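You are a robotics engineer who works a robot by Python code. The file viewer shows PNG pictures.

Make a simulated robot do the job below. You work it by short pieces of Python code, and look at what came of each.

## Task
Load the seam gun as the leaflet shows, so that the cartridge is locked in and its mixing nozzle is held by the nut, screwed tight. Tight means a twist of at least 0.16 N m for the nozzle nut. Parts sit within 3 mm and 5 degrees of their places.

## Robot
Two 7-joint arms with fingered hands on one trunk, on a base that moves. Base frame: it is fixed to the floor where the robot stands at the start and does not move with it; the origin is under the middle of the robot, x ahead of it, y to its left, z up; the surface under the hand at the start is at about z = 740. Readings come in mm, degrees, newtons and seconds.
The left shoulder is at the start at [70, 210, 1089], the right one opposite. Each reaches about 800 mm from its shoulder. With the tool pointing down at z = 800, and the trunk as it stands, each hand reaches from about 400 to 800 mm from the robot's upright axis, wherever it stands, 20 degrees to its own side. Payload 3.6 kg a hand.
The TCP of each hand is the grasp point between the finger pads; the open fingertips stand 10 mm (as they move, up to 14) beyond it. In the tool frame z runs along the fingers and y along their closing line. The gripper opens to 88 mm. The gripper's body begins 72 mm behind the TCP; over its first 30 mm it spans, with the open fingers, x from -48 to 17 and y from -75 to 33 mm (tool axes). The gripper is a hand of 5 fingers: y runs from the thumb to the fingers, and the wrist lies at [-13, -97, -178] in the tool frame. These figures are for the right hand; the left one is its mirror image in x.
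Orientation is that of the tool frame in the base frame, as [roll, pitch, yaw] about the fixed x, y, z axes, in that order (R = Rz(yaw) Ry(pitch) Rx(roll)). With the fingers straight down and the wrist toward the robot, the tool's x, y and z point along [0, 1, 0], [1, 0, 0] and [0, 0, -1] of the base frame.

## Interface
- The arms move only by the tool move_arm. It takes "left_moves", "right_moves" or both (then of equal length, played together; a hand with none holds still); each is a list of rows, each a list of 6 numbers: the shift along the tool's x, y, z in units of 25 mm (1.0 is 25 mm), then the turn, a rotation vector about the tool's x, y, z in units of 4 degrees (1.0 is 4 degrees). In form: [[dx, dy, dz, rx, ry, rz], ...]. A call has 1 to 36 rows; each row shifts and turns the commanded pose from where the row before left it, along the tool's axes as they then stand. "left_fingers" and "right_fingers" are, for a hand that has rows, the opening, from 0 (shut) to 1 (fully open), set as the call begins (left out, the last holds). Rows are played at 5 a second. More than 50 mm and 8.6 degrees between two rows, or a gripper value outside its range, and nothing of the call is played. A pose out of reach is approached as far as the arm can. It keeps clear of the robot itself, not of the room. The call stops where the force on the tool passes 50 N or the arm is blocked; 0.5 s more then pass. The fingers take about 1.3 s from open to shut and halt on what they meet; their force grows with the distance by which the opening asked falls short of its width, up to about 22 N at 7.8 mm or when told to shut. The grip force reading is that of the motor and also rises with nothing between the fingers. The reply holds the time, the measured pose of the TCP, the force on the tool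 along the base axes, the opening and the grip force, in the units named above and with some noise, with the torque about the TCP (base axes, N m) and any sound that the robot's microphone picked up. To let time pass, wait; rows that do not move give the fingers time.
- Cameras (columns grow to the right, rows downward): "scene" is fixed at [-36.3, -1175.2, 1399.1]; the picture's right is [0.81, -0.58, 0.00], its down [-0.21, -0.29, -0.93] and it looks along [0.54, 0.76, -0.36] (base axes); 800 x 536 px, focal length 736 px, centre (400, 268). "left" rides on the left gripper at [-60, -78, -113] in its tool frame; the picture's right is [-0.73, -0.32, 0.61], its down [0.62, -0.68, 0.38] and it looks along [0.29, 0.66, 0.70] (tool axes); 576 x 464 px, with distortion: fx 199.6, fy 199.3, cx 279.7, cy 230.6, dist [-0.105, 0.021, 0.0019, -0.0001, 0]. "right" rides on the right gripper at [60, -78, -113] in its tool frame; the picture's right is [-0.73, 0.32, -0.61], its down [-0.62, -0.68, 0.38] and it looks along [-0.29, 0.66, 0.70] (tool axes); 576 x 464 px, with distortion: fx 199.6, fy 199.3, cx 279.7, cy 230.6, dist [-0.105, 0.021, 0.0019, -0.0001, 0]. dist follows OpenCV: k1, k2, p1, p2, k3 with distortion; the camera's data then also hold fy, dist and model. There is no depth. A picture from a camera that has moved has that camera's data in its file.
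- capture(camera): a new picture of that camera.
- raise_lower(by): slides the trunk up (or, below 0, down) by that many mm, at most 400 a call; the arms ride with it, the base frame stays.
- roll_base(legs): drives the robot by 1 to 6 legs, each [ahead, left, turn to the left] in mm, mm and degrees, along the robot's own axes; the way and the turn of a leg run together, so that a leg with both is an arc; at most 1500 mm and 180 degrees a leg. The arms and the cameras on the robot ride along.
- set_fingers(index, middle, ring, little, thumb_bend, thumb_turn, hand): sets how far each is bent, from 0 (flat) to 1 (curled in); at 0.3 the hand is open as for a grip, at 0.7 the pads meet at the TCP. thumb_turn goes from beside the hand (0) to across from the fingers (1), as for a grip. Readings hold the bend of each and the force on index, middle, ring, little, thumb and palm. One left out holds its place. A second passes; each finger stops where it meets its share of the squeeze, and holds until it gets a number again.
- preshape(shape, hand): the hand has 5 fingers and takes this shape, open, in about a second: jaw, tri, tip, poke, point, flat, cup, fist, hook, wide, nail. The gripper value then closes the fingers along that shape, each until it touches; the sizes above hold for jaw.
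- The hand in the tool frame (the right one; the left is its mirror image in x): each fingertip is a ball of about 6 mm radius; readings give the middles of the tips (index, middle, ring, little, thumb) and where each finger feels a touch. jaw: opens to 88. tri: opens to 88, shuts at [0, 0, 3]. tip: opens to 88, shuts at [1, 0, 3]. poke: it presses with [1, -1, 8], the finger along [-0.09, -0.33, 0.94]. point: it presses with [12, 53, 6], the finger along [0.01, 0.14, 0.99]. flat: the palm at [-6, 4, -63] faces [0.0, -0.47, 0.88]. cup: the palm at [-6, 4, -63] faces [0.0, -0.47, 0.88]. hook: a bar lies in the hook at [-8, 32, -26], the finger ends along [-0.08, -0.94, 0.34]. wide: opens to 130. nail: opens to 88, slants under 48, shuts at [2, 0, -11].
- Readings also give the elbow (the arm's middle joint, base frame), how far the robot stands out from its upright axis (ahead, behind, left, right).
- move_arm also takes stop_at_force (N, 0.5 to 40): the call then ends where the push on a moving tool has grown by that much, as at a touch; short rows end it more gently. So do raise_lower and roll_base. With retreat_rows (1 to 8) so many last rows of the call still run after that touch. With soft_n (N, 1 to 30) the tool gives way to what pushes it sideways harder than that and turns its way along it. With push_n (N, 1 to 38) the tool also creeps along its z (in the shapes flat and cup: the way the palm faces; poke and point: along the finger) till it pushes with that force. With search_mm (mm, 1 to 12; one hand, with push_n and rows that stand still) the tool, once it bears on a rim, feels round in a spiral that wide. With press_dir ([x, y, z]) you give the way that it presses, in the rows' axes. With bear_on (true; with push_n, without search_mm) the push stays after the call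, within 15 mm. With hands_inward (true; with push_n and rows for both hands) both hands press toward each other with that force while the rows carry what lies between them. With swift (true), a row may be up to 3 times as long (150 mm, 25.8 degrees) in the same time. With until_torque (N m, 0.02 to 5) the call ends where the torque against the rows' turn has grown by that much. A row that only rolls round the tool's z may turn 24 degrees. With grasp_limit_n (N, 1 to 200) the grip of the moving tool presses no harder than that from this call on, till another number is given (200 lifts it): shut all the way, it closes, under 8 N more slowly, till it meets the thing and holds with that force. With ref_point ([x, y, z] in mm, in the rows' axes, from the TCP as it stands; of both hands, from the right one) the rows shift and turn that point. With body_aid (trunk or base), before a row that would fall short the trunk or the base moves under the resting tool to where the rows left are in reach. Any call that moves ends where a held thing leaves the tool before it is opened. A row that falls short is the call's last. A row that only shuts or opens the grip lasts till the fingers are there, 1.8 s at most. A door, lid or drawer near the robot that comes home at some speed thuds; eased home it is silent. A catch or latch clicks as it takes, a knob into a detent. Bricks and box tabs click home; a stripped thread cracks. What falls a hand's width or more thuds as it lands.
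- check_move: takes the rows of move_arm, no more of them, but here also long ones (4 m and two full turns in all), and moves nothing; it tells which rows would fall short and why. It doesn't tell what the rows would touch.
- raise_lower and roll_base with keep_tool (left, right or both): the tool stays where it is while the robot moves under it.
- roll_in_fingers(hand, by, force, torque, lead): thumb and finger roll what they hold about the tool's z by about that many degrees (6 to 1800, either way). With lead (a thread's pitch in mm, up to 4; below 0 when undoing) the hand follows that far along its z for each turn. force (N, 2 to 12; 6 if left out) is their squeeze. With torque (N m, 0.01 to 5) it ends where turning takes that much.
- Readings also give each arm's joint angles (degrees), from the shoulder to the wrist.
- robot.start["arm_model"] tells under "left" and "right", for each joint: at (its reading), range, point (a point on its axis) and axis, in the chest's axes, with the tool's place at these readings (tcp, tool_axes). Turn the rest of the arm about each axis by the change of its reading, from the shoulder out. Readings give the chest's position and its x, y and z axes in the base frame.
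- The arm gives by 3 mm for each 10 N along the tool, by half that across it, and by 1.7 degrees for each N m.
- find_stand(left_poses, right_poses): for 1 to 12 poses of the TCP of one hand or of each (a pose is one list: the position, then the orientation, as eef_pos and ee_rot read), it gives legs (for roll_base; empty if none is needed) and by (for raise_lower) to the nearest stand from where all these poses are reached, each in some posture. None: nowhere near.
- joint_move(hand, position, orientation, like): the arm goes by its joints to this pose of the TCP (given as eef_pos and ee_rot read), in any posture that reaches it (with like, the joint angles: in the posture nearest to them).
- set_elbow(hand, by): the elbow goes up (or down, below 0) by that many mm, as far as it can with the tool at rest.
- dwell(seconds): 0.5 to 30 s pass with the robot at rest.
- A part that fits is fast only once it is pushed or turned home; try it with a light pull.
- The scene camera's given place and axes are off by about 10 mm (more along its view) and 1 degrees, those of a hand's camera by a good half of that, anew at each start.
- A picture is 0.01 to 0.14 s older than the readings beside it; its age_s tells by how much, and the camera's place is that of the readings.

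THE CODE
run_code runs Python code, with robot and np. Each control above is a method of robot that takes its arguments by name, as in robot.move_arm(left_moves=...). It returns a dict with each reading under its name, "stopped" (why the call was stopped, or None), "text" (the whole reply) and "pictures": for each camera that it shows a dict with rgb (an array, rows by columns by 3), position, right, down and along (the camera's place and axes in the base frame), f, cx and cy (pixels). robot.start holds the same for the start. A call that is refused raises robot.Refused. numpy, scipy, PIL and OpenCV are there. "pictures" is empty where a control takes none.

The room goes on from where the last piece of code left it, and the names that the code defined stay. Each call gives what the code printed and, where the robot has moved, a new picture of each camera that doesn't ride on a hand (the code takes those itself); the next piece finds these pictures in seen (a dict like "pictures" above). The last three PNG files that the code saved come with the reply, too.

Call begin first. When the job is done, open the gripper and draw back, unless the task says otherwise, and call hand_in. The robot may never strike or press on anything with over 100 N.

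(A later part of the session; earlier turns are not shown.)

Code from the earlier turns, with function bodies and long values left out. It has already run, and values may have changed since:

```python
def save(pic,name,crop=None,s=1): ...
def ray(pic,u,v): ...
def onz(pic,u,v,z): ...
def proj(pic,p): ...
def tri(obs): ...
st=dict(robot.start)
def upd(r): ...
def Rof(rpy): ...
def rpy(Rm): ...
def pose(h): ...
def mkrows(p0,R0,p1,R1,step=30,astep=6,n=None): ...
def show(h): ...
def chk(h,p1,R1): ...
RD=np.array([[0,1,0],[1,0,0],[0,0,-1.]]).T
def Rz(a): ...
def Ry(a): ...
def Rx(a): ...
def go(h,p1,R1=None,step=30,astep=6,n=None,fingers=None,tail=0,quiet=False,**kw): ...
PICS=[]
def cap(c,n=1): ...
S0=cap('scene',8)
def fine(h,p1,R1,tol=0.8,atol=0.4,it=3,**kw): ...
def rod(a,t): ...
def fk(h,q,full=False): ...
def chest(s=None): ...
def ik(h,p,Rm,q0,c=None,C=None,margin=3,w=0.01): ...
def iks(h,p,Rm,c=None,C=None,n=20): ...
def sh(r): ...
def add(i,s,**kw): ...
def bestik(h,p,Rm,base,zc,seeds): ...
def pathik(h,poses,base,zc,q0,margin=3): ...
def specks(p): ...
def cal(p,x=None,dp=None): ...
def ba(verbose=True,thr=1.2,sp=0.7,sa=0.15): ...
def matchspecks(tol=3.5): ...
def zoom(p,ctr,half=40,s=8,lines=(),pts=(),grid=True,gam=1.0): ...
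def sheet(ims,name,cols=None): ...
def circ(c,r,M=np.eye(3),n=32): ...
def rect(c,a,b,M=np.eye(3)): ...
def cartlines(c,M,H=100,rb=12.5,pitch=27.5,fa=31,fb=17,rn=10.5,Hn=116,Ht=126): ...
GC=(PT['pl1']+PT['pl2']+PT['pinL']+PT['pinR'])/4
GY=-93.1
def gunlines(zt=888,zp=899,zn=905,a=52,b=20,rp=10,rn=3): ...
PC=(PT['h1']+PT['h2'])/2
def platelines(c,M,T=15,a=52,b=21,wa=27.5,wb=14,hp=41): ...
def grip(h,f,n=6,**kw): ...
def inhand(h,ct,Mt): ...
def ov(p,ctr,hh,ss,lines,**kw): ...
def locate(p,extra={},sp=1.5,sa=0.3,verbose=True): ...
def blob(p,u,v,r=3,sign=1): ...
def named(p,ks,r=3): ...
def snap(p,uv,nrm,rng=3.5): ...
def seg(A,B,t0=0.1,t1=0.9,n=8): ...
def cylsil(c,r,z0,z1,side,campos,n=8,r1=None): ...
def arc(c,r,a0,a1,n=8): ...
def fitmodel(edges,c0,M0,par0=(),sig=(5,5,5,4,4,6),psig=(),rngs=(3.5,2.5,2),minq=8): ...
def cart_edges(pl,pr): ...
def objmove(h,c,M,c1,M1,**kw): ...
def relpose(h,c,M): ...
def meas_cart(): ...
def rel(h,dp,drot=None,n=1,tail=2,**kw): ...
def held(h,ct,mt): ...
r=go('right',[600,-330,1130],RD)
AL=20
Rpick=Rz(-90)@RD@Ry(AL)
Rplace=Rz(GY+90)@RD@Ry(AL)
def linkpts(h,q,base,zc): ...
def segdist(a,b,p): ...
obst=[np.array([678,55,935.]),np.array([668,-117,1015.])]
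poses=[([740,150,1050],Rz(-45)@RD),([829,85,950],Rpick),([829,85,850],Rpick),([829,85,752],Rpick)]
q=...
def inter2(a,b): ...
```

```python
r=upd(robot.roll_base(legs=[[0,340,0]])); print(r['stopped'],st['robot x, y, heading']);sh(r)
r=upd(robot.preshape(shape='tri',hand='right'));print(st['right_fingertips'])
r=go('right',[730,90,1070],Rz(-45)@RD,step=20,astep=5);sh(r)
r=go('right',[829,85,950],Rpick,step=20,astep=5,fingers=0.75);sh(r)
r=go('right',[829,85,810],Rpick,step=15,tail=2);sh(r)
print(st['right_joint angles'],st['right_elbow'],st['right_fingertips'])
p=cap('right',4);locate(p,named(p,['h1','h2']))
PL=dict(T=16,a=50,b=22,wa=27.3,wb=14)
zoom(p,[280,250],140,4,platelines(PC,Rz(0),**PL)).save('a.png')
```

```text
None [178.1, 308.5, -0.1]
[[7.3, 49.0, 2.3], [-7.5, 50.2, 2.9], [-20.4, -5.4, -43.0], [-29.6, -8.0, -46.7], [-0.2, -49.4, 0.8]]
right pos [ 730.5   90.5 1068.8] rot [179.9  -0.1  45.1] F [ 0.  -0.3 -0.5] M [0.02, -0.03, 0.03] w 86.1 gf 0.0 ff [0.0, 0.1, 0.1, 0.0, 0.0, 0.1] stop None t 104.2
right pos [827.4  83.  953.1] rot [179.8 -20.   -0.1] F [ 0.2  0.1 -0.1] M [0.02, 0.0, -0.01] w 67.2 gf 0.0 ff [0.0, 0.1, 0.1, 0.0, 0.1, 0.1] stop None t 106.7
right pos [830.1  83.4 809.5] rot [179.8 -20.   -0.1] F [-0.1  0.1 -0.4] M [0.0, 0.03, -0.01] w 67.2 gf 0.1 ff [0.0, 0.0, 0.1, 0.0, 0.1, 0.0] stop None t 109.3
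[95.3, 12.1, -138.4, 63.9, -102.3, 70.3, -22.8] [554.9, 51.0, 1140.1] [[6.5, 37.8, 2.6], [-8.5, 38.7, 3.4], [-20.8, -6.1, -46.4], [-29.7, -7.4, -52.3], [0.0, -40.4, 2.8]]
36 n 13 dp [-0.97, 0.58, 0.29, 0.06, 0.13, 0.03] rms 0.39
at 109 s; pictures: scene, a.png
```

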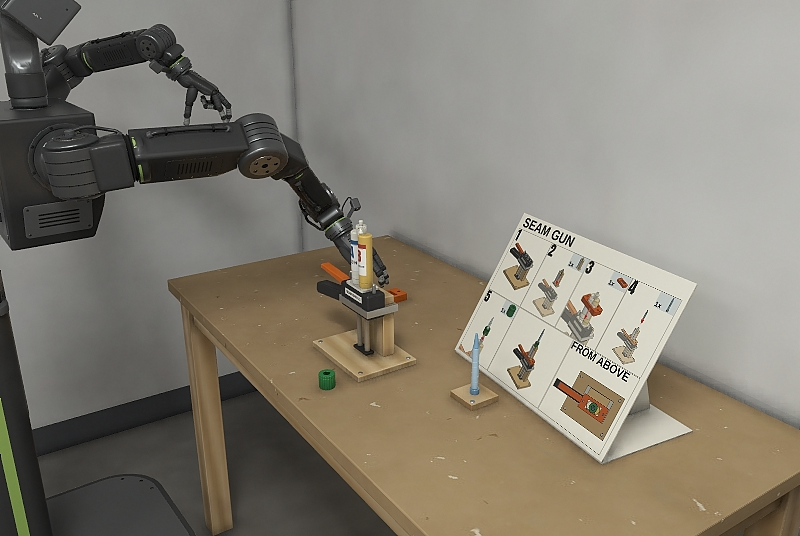

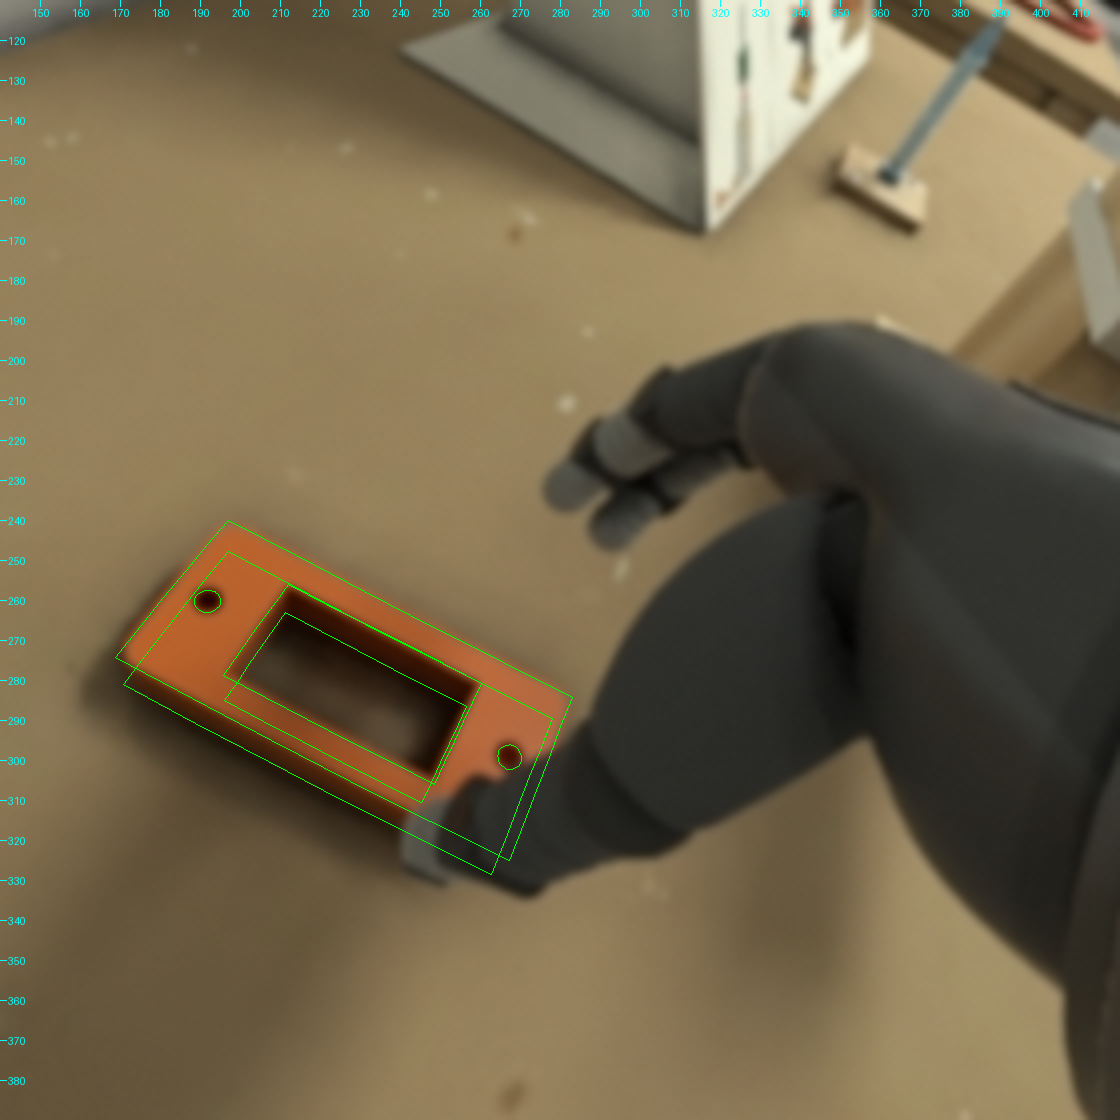

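```python
r=go('right',[829,85.3,768],Rpick,step=8,tail=2,fingers=0.68,stop_at_force=4);sh(r)
r=go('right',[829,85.3,748],Rpick,step=1.5,stop_at_force=2.5);sh(r)
print(st['right_fingertips'],st.get('right_touch'))
p0,R0=pose('right');print(p0+np.array(st['right_fingertips'])@R0.T)
p=cap('right',4);locate(p,named(p,['h2']))
zoom(p,[280,250],110,5,platelines(PC,Rz(0),**PL)).save('a.png')
```

```text
right pos [829.5  88.7 765.9] rot [-179.9  -20.1    0.1] F [-1.   0.2 -0.4] M [-0.01, 0.01, 0.01] w 60.4 gf 0.1 ff [0.0, 0.0, 0.1, 0.1, 0.0, 0.0] stop None t 111.5
right pos [829.1  83.4 753.3] rot [-180.   -20.1    0.2] F [0.5 0.  1.8] M [-0.03, 0.07, -0.02] w 60.7 gf 0.0 ff [0.0, 2.1, 0.0, 0.0, 0.0, 0.0] stop stopped in row 13 (right hand): the force on the tool changed by as much as was asked; the commanded pose now lies on the row's line, as far along as the tool got t 114.8
[[7.6, 36.5, 3.6], [-6.7, 35.2, 3.0], [-20.8, -6.1, -46.4], [-31.0, -6.6, -52.2], [0.1, -36.5, 3.0]] [None, [-10.7, 35.8, 10.3], None, None, None]
[[837.6  46.9 752.5]
 [824.   48.2 748.2]
 [793.6  89.4 789.7]
 [782.   89.8 791.7]
 [830.1 119.9 750.5]]
37 n 9 dp [0.4, 1.11, -0.32, -0.08, -0.26, 0.08] rms 0.29
at 115 s; pictures: scene, a.png
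```

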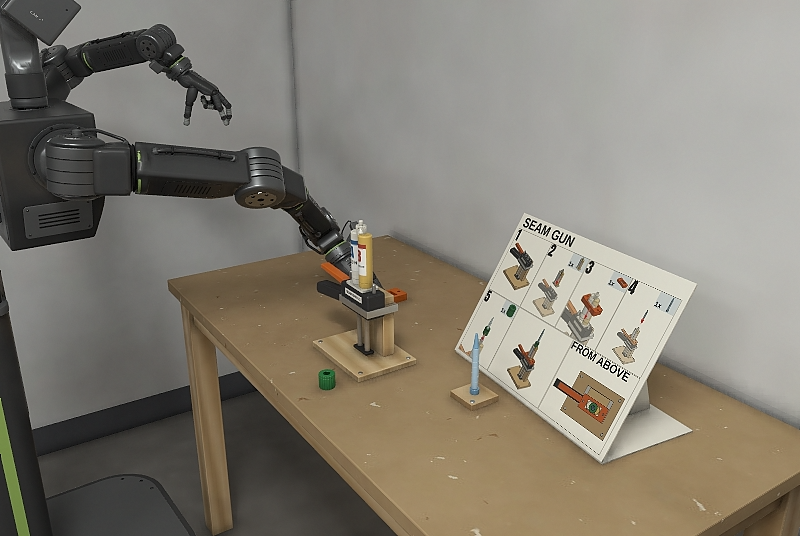

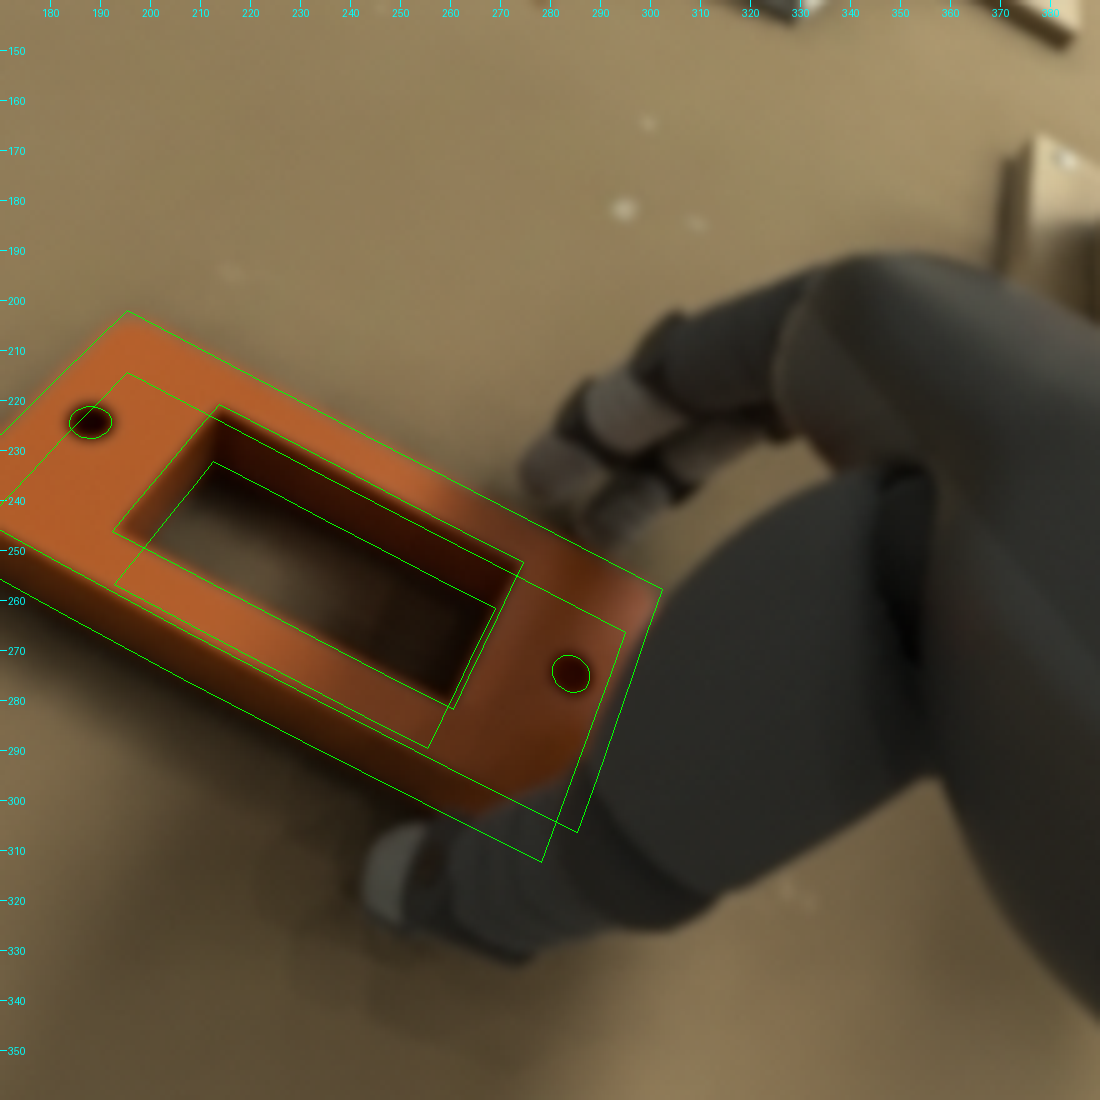

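```python
r=rel('right',[0,0.8,0.5],n=1)
r=grip('right',0.0,8,grasp_limit_n=6);print(st.get('right_touch'))
r=grip('right',0.0,5,grasp_limit_n=18);print(st.get('right_touch'),st['right_mean force'])
p0,R0=pose('right');print(p0+np.array(st['right_fingertips'])@R0.T)
PT_,PM_=relpose('right',PC,Rz(0))
r=rel('right',[0,0,25],n=5);print(st.get('right_touch'),st['right_mean force']);sh(r)
p=cap('right',4);locate(p)
zoom(p,[250,250],110,5,platelines(*inhand('right',PT_,PM_),**PL)).save('a.png')
```

```text
right pos [829.4  84.6 751.5] rot [-180.   -20.1    0.2] F [-0.5  0.4  1.7] M [-0.07, -0.01, -0.04] w 61.3 gf 0.1 ff [0.0, 0.9, 0.1, 0.0, 0.0, 0.0] stop None t 115.7
right pos [829.5  85.  753.6] rot [-179.9  -20.1    0.1] F [-0.3  0.2  0.8] M [0.0, -0.01, 0.0] w 39.7 gf 5.7 ff [3.0, 2.8, 0.0, 0.0, 5.9, 0.1] stop None t 118.3
[[7.9, 24.7, 2.4], [-7.3, 25.5, 3.0], [-20.3, -4.5, -54.7], [-29.5, -5.9, -57.7], [-0.1, -28.3, 2.8]]
[[7.9, 21.0, 2.5], [-6.6, 20.1, 3.0], None, None, [1.1, -22.4, 3.0]]
right pos [829.5  85.  753.6] rot [-179.9  -20.1    0.1] F [0.2 0.4 0.3] M [-0.04, -0.03, 0.0] w 34.7 gf 17.4 ff [9.1, 9.1, 0.1, 0.0, 18.2, 0.0] stop None t 119.4
[[8.2, 23.9, 2.7], [-6.1, 23.7, 2.6], [-20.9, -4.4, -54.9], [-31.5, -4.7, -58.5], [-0.8, -27.0, 2.1]]
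[[8.4, 20.7, 3.5], [-7.5, 21.4, 2.7], None, None, [-0.3, -22.6, 2.3]] [-0.03, 0.11, -0.04]
[[838.2  61.1 753.8]
 [824.7  61.3 749. ]
 [791.   89.2 798. ]
 [779.8  89.5 797.7]
 [829.4 112.  751.4]]
right pos [830.2  83.  777.7] rot [-179.9  -20.1    0.1] F [-0.1  0.5 -0.4] M [0.02, 0.04, 0.02] w 35.0 gf 17.6 ff [8.9, 9.2, 0.0, 0.1, 18.3, 0.0] stop None t 120.9
[[7.6, 21.2, 2.8], [-7.4, 20.8, 2.5], None, None, [-0.1, -23.4, 1.9]] [0.12, 0.15, -0.27]
38 n 8 dp [-1.59, 0.44, -0.12, -0.01, -0.12, 0.18] rms 0.1
at 121 s; pictures: scene, a.png
```

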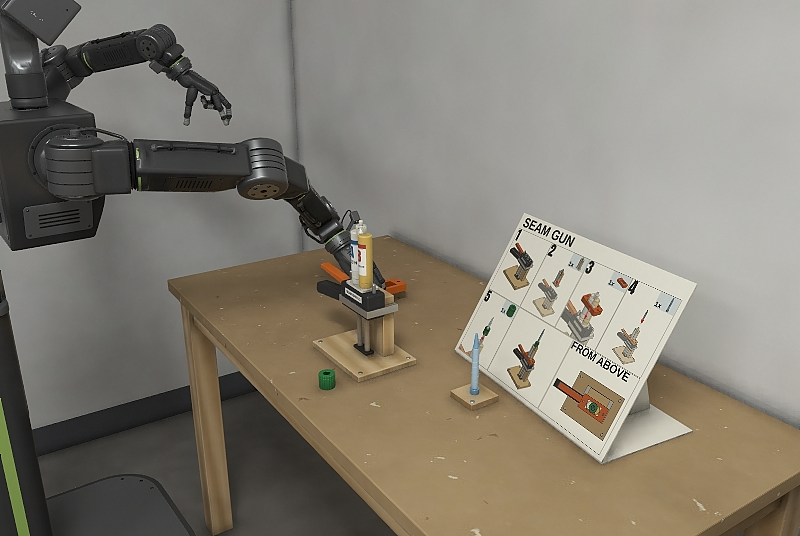

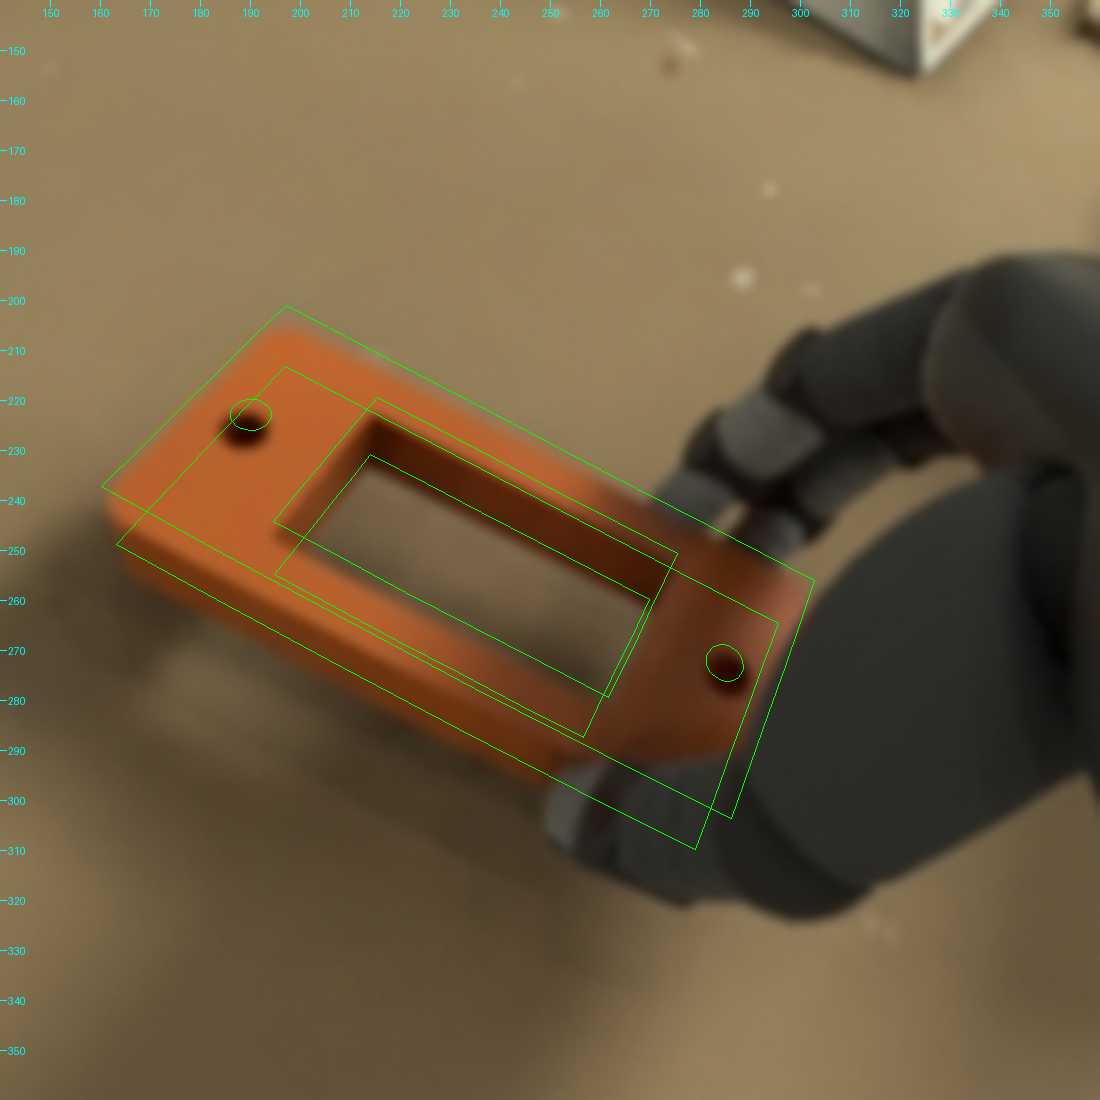

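```python
r=go('right',[829,85,950],Rpick,step=15);sh(r)
r=go('right',[780,100,1085],Rz(-45)@RD@Ry(AL),step=15,astep=4);sh(r)
print(st['right_joint angles'],st['right_touch'])
poses=[([667,-149,z],Rplace) for z in (1085,1030,960,900)]
for base,zc in [((180,100,0),1140),((100,100,0),1140),((100,0,0),1140),((100,50,0),1100),((50,50,0),1140)]:
    print(base,zc)
    for q,e in pathik('right',poses,base,zc,[120,50,-115,90,-95,65,-100]):
        pts=linkpts('right',q,base,zc)
        print('  ',q,e,'elbow',pts[3])
```

```text
right pos [830.   87.8 951.1] rot [-179.8  -20.1    0.1] F [-0.4 -0.7 -0.6] M [0.02, 0.02, 0.03] w 34.5 gf 17.8 ff [8.9, 8.4, 0.1, 0.0, 17.2, 0.1] stop None t 123.8
right pos [ 776.6   98.5 1084. ] rot [-179.9  -19.6   44.7] F [ 0.1 -0.7 -0.8] M [0.0, -0.01, -0.01] w 34.5 gf 18.0 ff [8.9, 8.4, 0.0, 0.1, 17.3, 0.1] stop None t 126.7
[134.1, 38.9, -129.5, 102.0, -101.0, 65.9, -66.5] [[7.5, 21.6, 3.5], [-6.7, 21.1, 2.8], None, None, [1.1, -23.6, 2.2]]
(180, 100, 0) 1140
   [126, 74, -110, 119, -92, 61, -122] 0.0 elbow [ 342.8 -397.2 1197.8]
   [121, 76, -114, 122, -100, 54, -119] 0.0 elbow [ 339.2 -401.1 1182. ]
   [113, 76, -119, 123, -112, 45, -114] 0.0 elbow [ 344.  -401.4 1166.3]
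   [104, 74, -122, 121, -124, 38, -107] 0.0 elbow [ 356.2 -398.  1151.9]
(100, 100, 0) 1140
   [120, 62, -110, 101, -88, 55, -130] 0.0 elbow [ 317.9 -367.9 1216.2]
   [115, 63, -113, 104, -94, 48, -127] 0.0 elbow [ 320.  -371.1 1199.4]
   [108, 63, -116, 104, -102, 40, -122] 0.0 elbow [ 325.9 -371.4 1178.9]
   [100, 62, -118, 102, -111, 33, -116] 0.0 elbow [ 334.  -368.7 1156.3]
(100, 0, 0) 1140
   [120, 50, -110, 104, -95, 54, -111] 0.0 elbow [ 361.1 -427.3 1241.3]
   [115, 51, -112, 107, -103, 49, -106] 0.0 elbow [ 365.8 -431.3 1221.4]
   [107, 50, -115, 108, -115, 44, -99] 0.0 elbow [ 378.8 -428.  1192.7]
   [99, 49, -116, 106, -125, 40, -93] 0.0 elbow [ 387.7 -424.3 1162.9]
(100, 50, 0) 1100
   [123, 55, -107, 100, -87, 59, -123] 0.0 elbow [ 338.5 -395.2 1201.9]
   [118, 57, -110, 104, -93, 53, -119] 0.0 elbow [ 339.7 -402.3 1181.2]
   [111, 58, -113, 107, -103, 46, -113] 0.0 elbow [ 344.4 -405.9 1156.6]
   [104, 57, -115, 107, -113, 40, -108] 0.0 elbow [ 353.9 -402.8 1134.7]
(50, 50, 0) 1140
   [116, 49, -108, 90, -88, 53, -127] 0.0 elbow [ 320.8 -373.3 1230.2]
   [111, 50, -110, 93, -93, 47, -124] 0.0 elbow [ 324.5 -377.3 1209.8]
   [104, 50, -113, 93, -101, 39, -119] 0.0 elbow [ 331.3 -377.7 1182.6]
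   [97, 49, -115, 92, -109, 33, -114] 0.0 elbow [ 338.4 -374.2 1155.7]
at 127 s; pictures: scene
```

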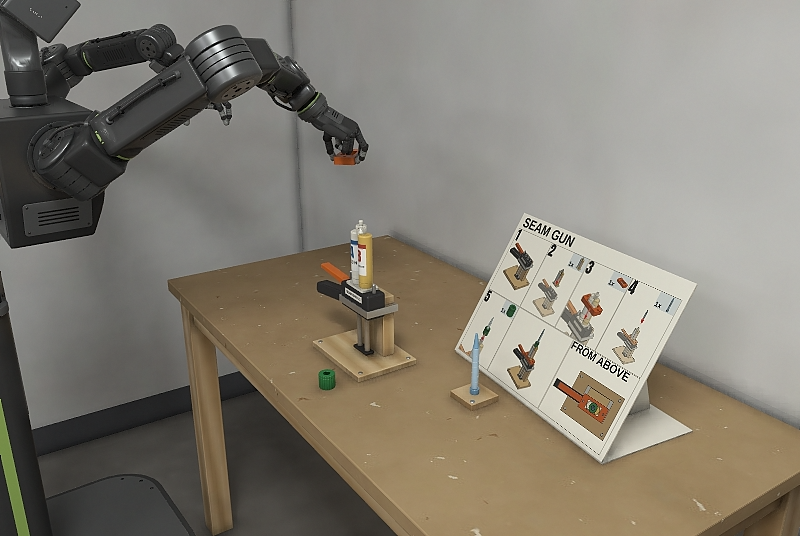

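```python
r=upd(robot.roll_base(legs=[[-78,-285,0]])); print(r['stopped'],st['robot x, y, heading']);sh(r)
c,M=inhand('right',PT_,PM_)
MP=Rz(GY+180)
r=objmove('right',c,M,GC+[0,0,1045],MP,step=10,astep=4,tail=2);sh(r)
r=go('left',[640,40,985],Rz(-40)@RD,step=20,tail=2);sh(r)
print(st['right_touch'])
ps=[cap('left',3),cap('right',3),cap('scene',3)]
locate(ps[0],named(ps[0],['A','B'],3));locate(ps[1],named(ps[1],['A'],3))
CB=np.array([668.9,-116.6,889.3]);CM=Rz(-93.5)
c,M=inhand('right',PT_,PM_)
ln=platelines(c,M,**PL)+[(l,'yellow') for l in cartlines(CB,CM,rb=13)]
zoom(ps[0],[668,-117,1000],110,5,ln).save('a.png')
zoom(ps[1],[668,-117,1020],110,5,ln).save('b.png')
zoom(ps[2],[668,-117,1000],60,8,ln).save('c.png')
```

```text
None [104.4, 28.4, -0.0]
right pos [ 667.4 -150.6 1042.1] rot [179.8 -20.5  87.1] F [ 0.1  0.1 -0.1] M [0.01, 0.01, 0.04] w 34.5 gf 17.8 ff [8.7, 8.3, 0.1, 0.0, 17.2, 0.0] stop None t 132.2
left pos [639.1  43.3 985.6] rot [-180.     0.1   49.7] F [-0.1 -0.9  0.9] M [-0.03, -0.02, 0.02] w 79.9 gf 0.0 ff [0.1, 0.1, 0.0, 0.0, 0.0, 0.0] stop None t 135.3
[[8.3, 21.2, 2.4], [-6.3, 21.7, 3.2], None, None, [1.2, -23.3, 1.3]]
39 n 36 dp [0.55, -0.32, 0.49, 0.04, 0.06, -0.03] rms 0.31
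40 n 27 dp [-0.12, -0.33, 0.45, -0.08, 0.01, 0.04] rms 0.52
at 135 s; pictures: scene, a.png, b.png, c.png
```

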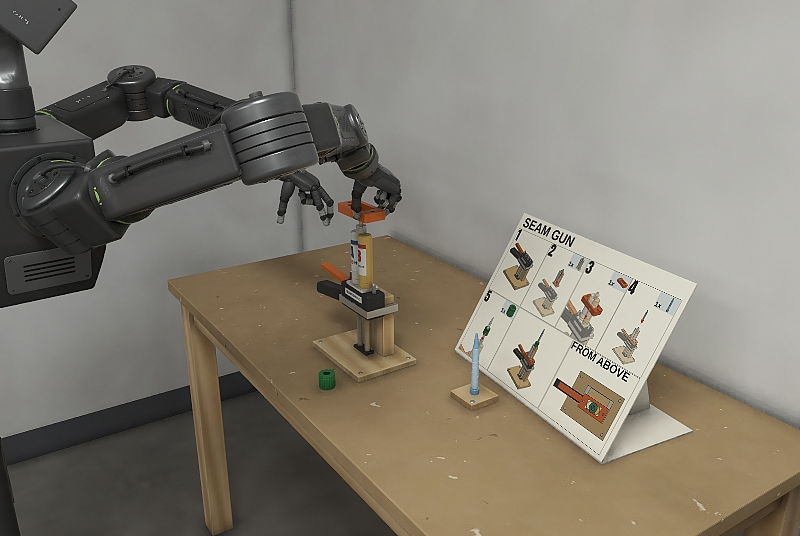

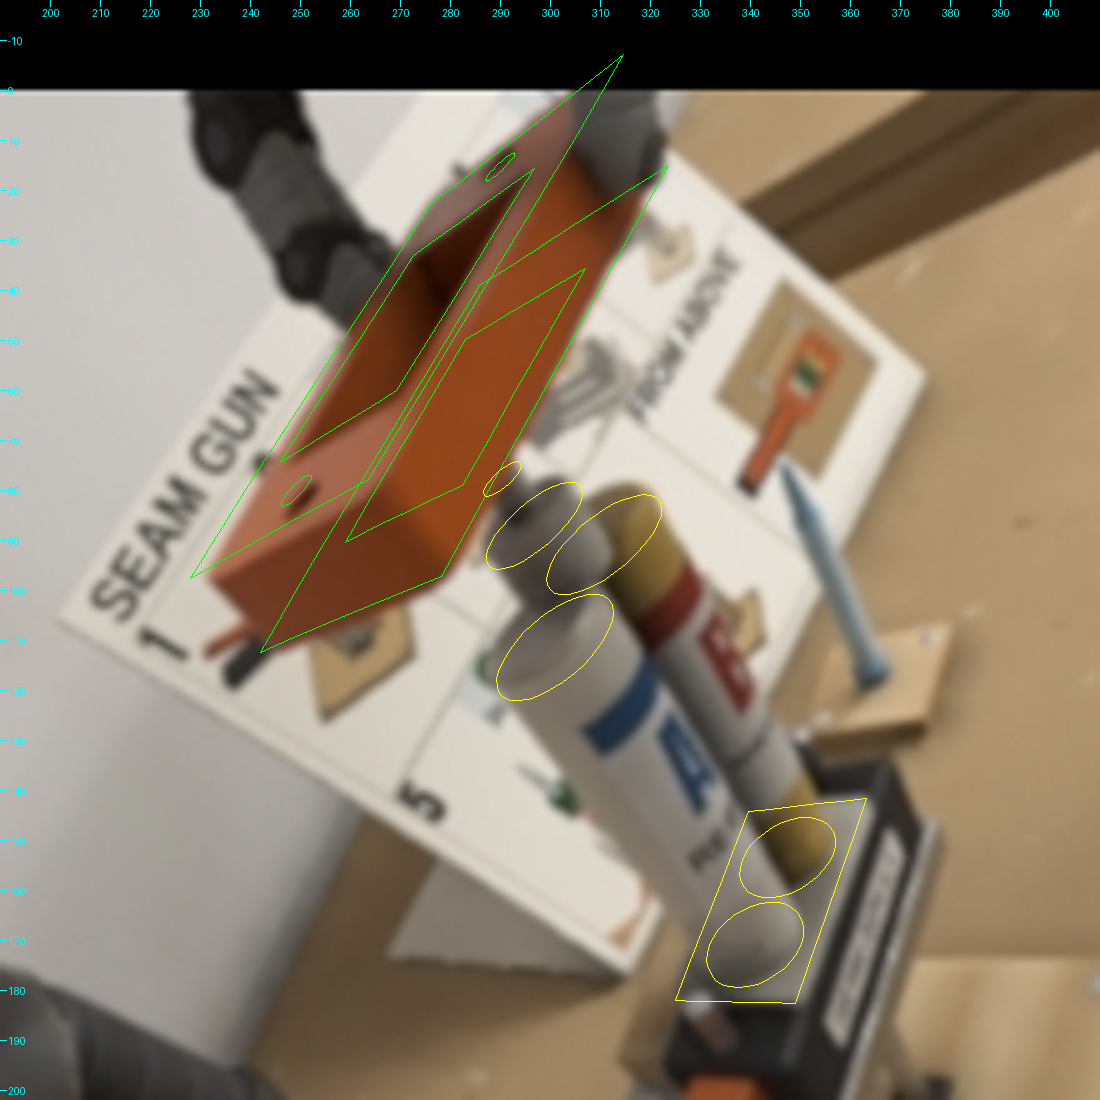

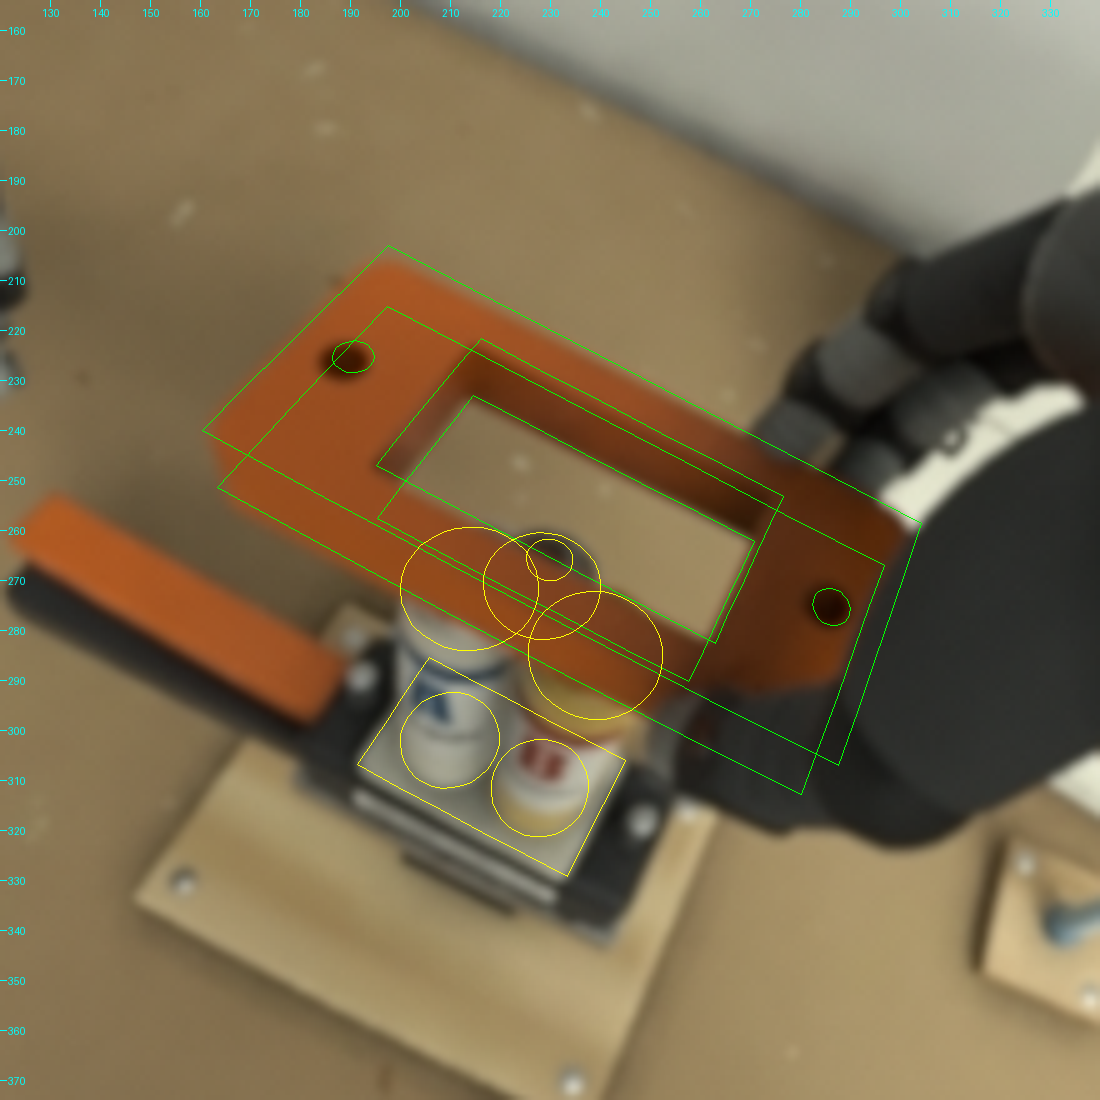

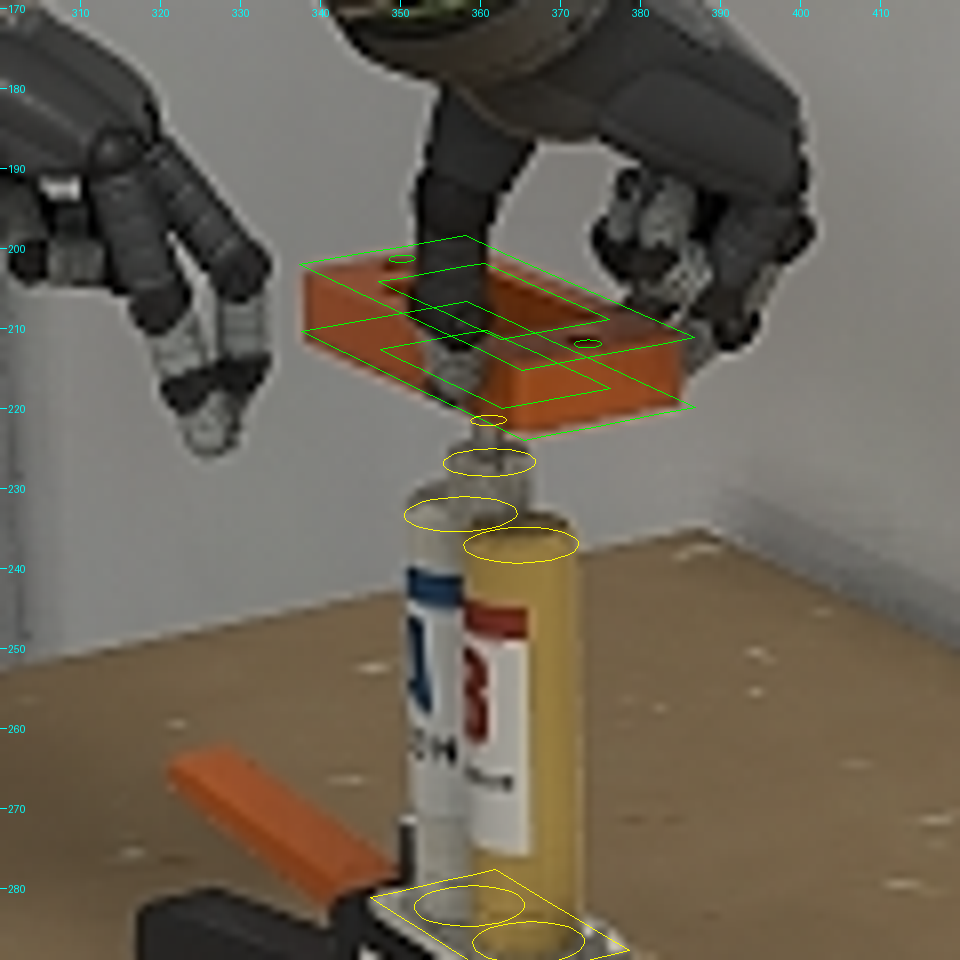

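```python
def plate_edges(pl,pr,sc,low=False):
    def e(par,cam):
        a,b,T,wa,wb,hp=par
        E=[(pr,seg([a,-b,0],[-a,-b,0],0.08,0.55)),(pr,seg([a,-b,0],[a,b,0],0.15,0.85)),(pr,seg([a,b,-T],[-a,b,-T],0.08,0.4 if low else 0.3)),
           (pr,arc([hp,0,0],3.2,0,330,12)),(pr,arc([-hp,0,0],3.2,0,330,12))]
        if not low: E+=[(pr,seg([wa,-wb,0],[-wa,-wb,0],0.1,0.6)),(pr,seg([wa,wb,0],[-wa,wb,0],0.1,0.35,5))]
        if pl: E+=[(pl,seg([a,b,-T],[-a,b,-T],0.08,0.6)),(pl,seg([a,-b,-T],[a,b,-T],0.15,0.85)),(pl,seg([a,-b,0],[-a,-b,0],0.06,0.2,4)),(pl,seg([a,-b,0],[a,b,0],0.15,0.85))]
        if sc: E+=[(sc,seg([a,b,-T],[-a,b,-T],0.08,0.5)),(sc,seg([-a,b,-T],[-a,-b,-T],0.15,0.85)),(sc,seg([a,b,0],[a,-b,0],0.15,0.55,4)),(sc,seg([-a,b,0],[-a,-b,0],0.2,0.8,5))]
        return E
    return e
c,M,ppar=fitmodel(plate_edges(*ps),*inhand('right',PT_,PM_),par0=[50,22,16,27.3,14,41],psig=[1,1,1,1,1,.4],rngs=(2.5,2,1.5))
PL=dict(zip(['a','b','T','wa','wb','hp'],ppar))
ln=platelines(c,M,**PL)
sheet([zoom(ps[0],c,70,5,ln),zoom(ps[1],c,70,5,ln)],'a.png')
```

```text
edge res [(40, -0.0, 8), (40, -0.0, 8), (40, -0.0, 8), (40, -0.1, 12), (40, -0.1, 12), (40, -0.0, 8), (40, -0.1, 5), (39, 0.2, 7), (39, -0.0, 8), (39, -0.0, 4), (39, -0.0, 7), (41, -0.2, 8), (41, -0.1, 8), (41, -0.2, 4), (41, 0.1, 5)]
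c [668.2, -118.44, 1043.76] rpy [-0.19, 1.02, 87.09] par [50.19, 22.07, 15.68, 27.3, 13.88, 41.17] sd [0.13, 0.12, 0.17, 0.17, 0.34, 0.19, 0.18, 0.13, 0.17, 1.0, 0.14, 0.12]
at 135 s; pictures: a.png
```

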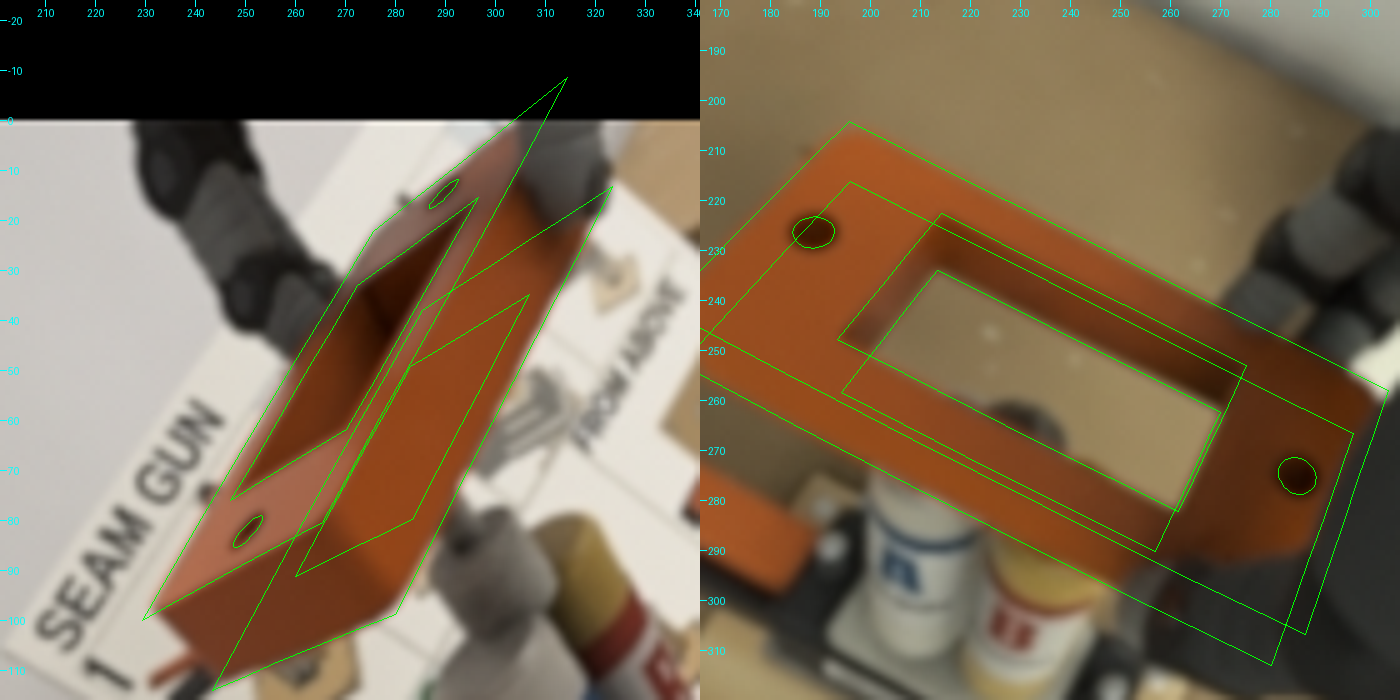

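```python
PT_,PM_=relpose('right',c,M)
MP=Rz(86.7)
r=objmove('right',c,M,[668.9,-116.8,1012],MP,step=3,stop_at_force=2,tail=2);sh(r)
def meas_plate(low=True,useleft=True,usescene=True):
    ps=[cap('left',3),cap('right',3),cap('scene',3)]
    locate(ps[0],named(ps[0],['A','B'],3));locate(ps[1],named(ps[1],['A','B'],3))
    c,M,_=fitmodel(plate_edges(ps[0] if useleft else None,ps[1],ps[2] if usescene else None,low),*inhand('right',PT_,PM_),par0=ppar,psig=[.1]*6,rngs=(3,2,1.5))
    return c,M,ps
c,M,ps=meas_plate()
ln=platelines(c,M,**PL)+[(l,'yellow') for l in cartlines(CB,CM,rb=13,pitch=27.2,H=102)]
zoom(ps[1],c,60,8,ln).save('a.png');zoom(ps[1],c,60,8,gam=0.8).save('b.png')
sheet([zoom(ps[0],c,70,5),zoom(ps[2],c,35,10)],'c.png')
```

```text
right pos [ 667.3 -148.7 1010.9] rot [180.  -21.2  86.6] F [0.5 0.5 0.9] M [0.02, -0.01, -0.05] w 34.5 gf 18.2 ff [8.8, 8.3, 0.0, 0.0, 17.2, 0.1] stop None t 138.4
42 n 36 dp [0.38, -0.41, 0.55, 0.04, 0.1, -0.02] rms 0.28
43 n 30 dp [0.03, -0.59, 0.32, -0.01, -0.02, 0.06] rms 0.45
edge res [(43, -0.1, 8), (43, -0.0, 8), (43, -0.0, 8), (43, -0.2, 12), (43, -0.1, 12), (42, 0.1, 8), (42, 0.2, 8), (42, 0.0, 4), (42, -0.1, 8), (44, -0.3, 8), (44, -0.1, 8), (44, -0.3, 4), (44, 0.1, 5)]
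c [667.14, -116.57, 1013.23] rpy [-0.12, 0.24, 86.74] par [50.15, 22.09, 15.66, 27.3, 13.88, 41.14] sd [0.13, 0.1, 0.15, 0.18, 0.4, 0.19, 0.09, 0.08, 0.09, 0.1, 0.1, 0.08]
at 138 s; pictures: scene, a.png, b.png, c.png
```

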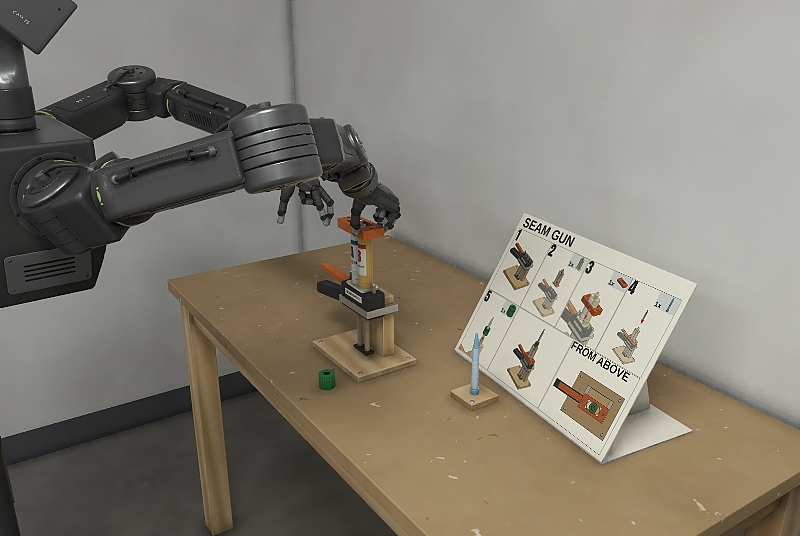

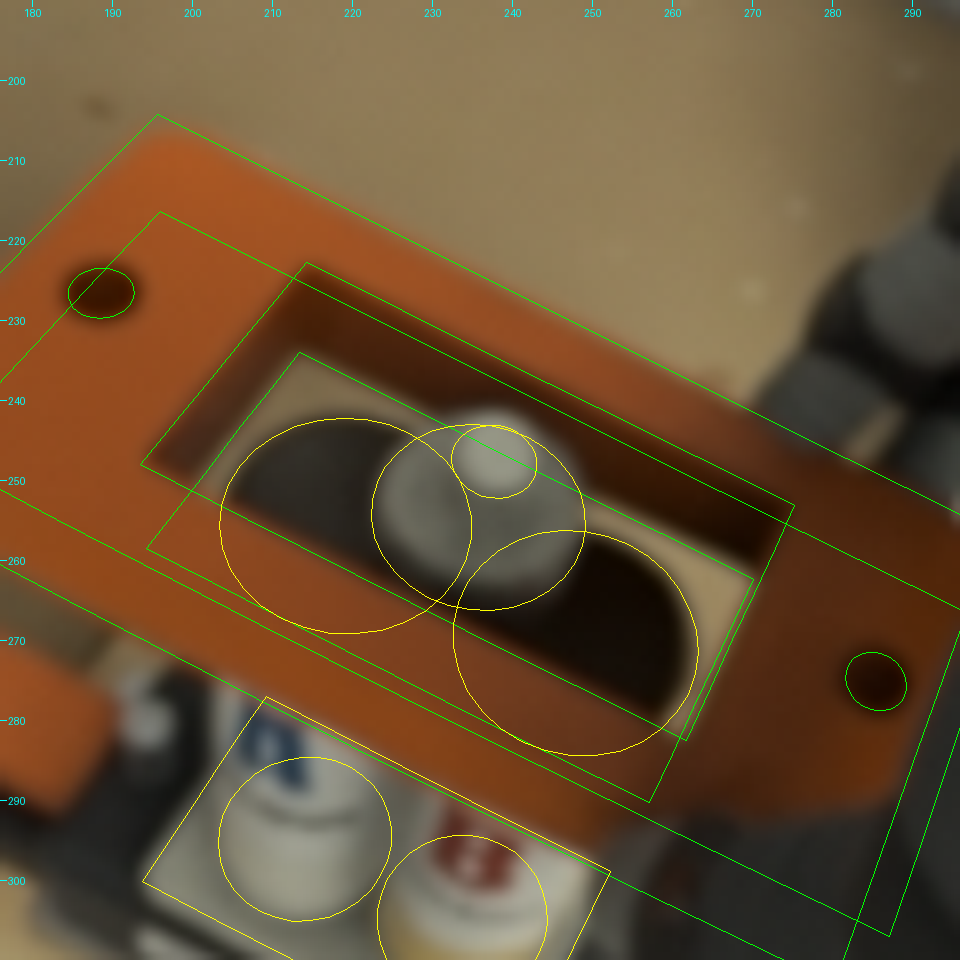

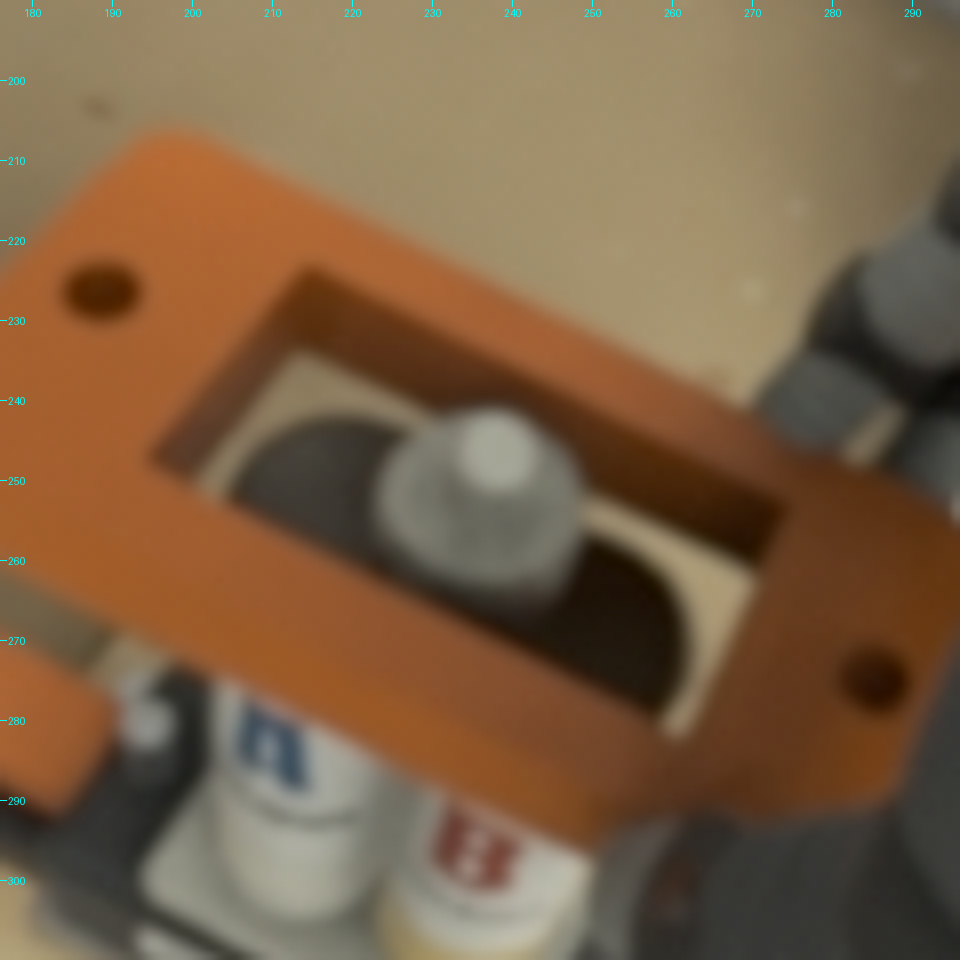

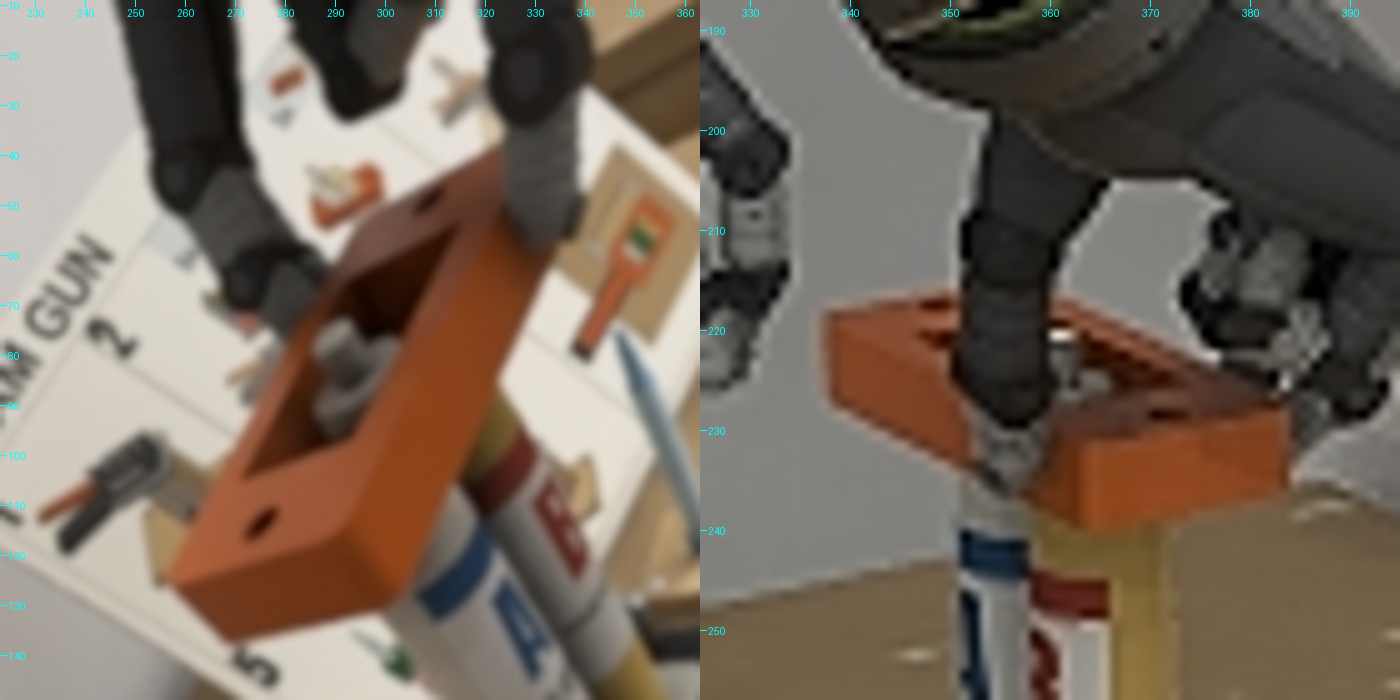

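```python
PT_,PM_=relpose('right',c,M)
r=rel('right',[1.7,0,-2.5],n=2,stop_at_force=2)
c,M,ps=meas_plate()
ln=platelines(c,M,**PL)+[(l,'yellow') for l in cartlines(CB,CM,rb=13,pitch=27.2,H=102)]
zoom(ps[1],c,60,8,gam=0.8).save('b.png')
```

```text
right pos [ 669.2 -149.1 1008.2] rot [180.  -21.2  86.6] F [-0.2 -0.3 -0.1] M [0.0, 0.01, 0.02] w 34.1 gf 17.9 ff [8.1, 8.8, 0.0, 0.0, 16.8, 0.0] stop None t 139.4
45 n 35 dp [0.44, -0.44, 0.49, 0.04, 0.1, -0.01] rms 0.29
46 n 29 dp [-0.69, -0.96, -1.35, -0.05, 0.08, -0.03] rms 0.52
edge res [(46, -0.0, 8), (46, -0.1, 8), (46, -0.0, 8), (46, -0.1, 12), (46, -0.1, 12), (45, -0.0, 7), (45, 0.3, 7), (45, -0.0, 3), (45, -0.0, 7), (47, -0.2, 8), (47, -0.1, 8), (47, -0.3, 4), (47, 0.2, 5)]
c [670.61, -116.49, 1009.63] rpy [0.95, 1.59, 85.86] par [50.16, 22.07, 15.68, 27.3, 13.88, 41.15] sd [0.14, 0.1, 0.16, 0.18, 0.45, 0.19, 0.09, 0.08, 0.09, 0.1, 0.1, 0.08]
at 139 s; pictures: scene, b.png
```

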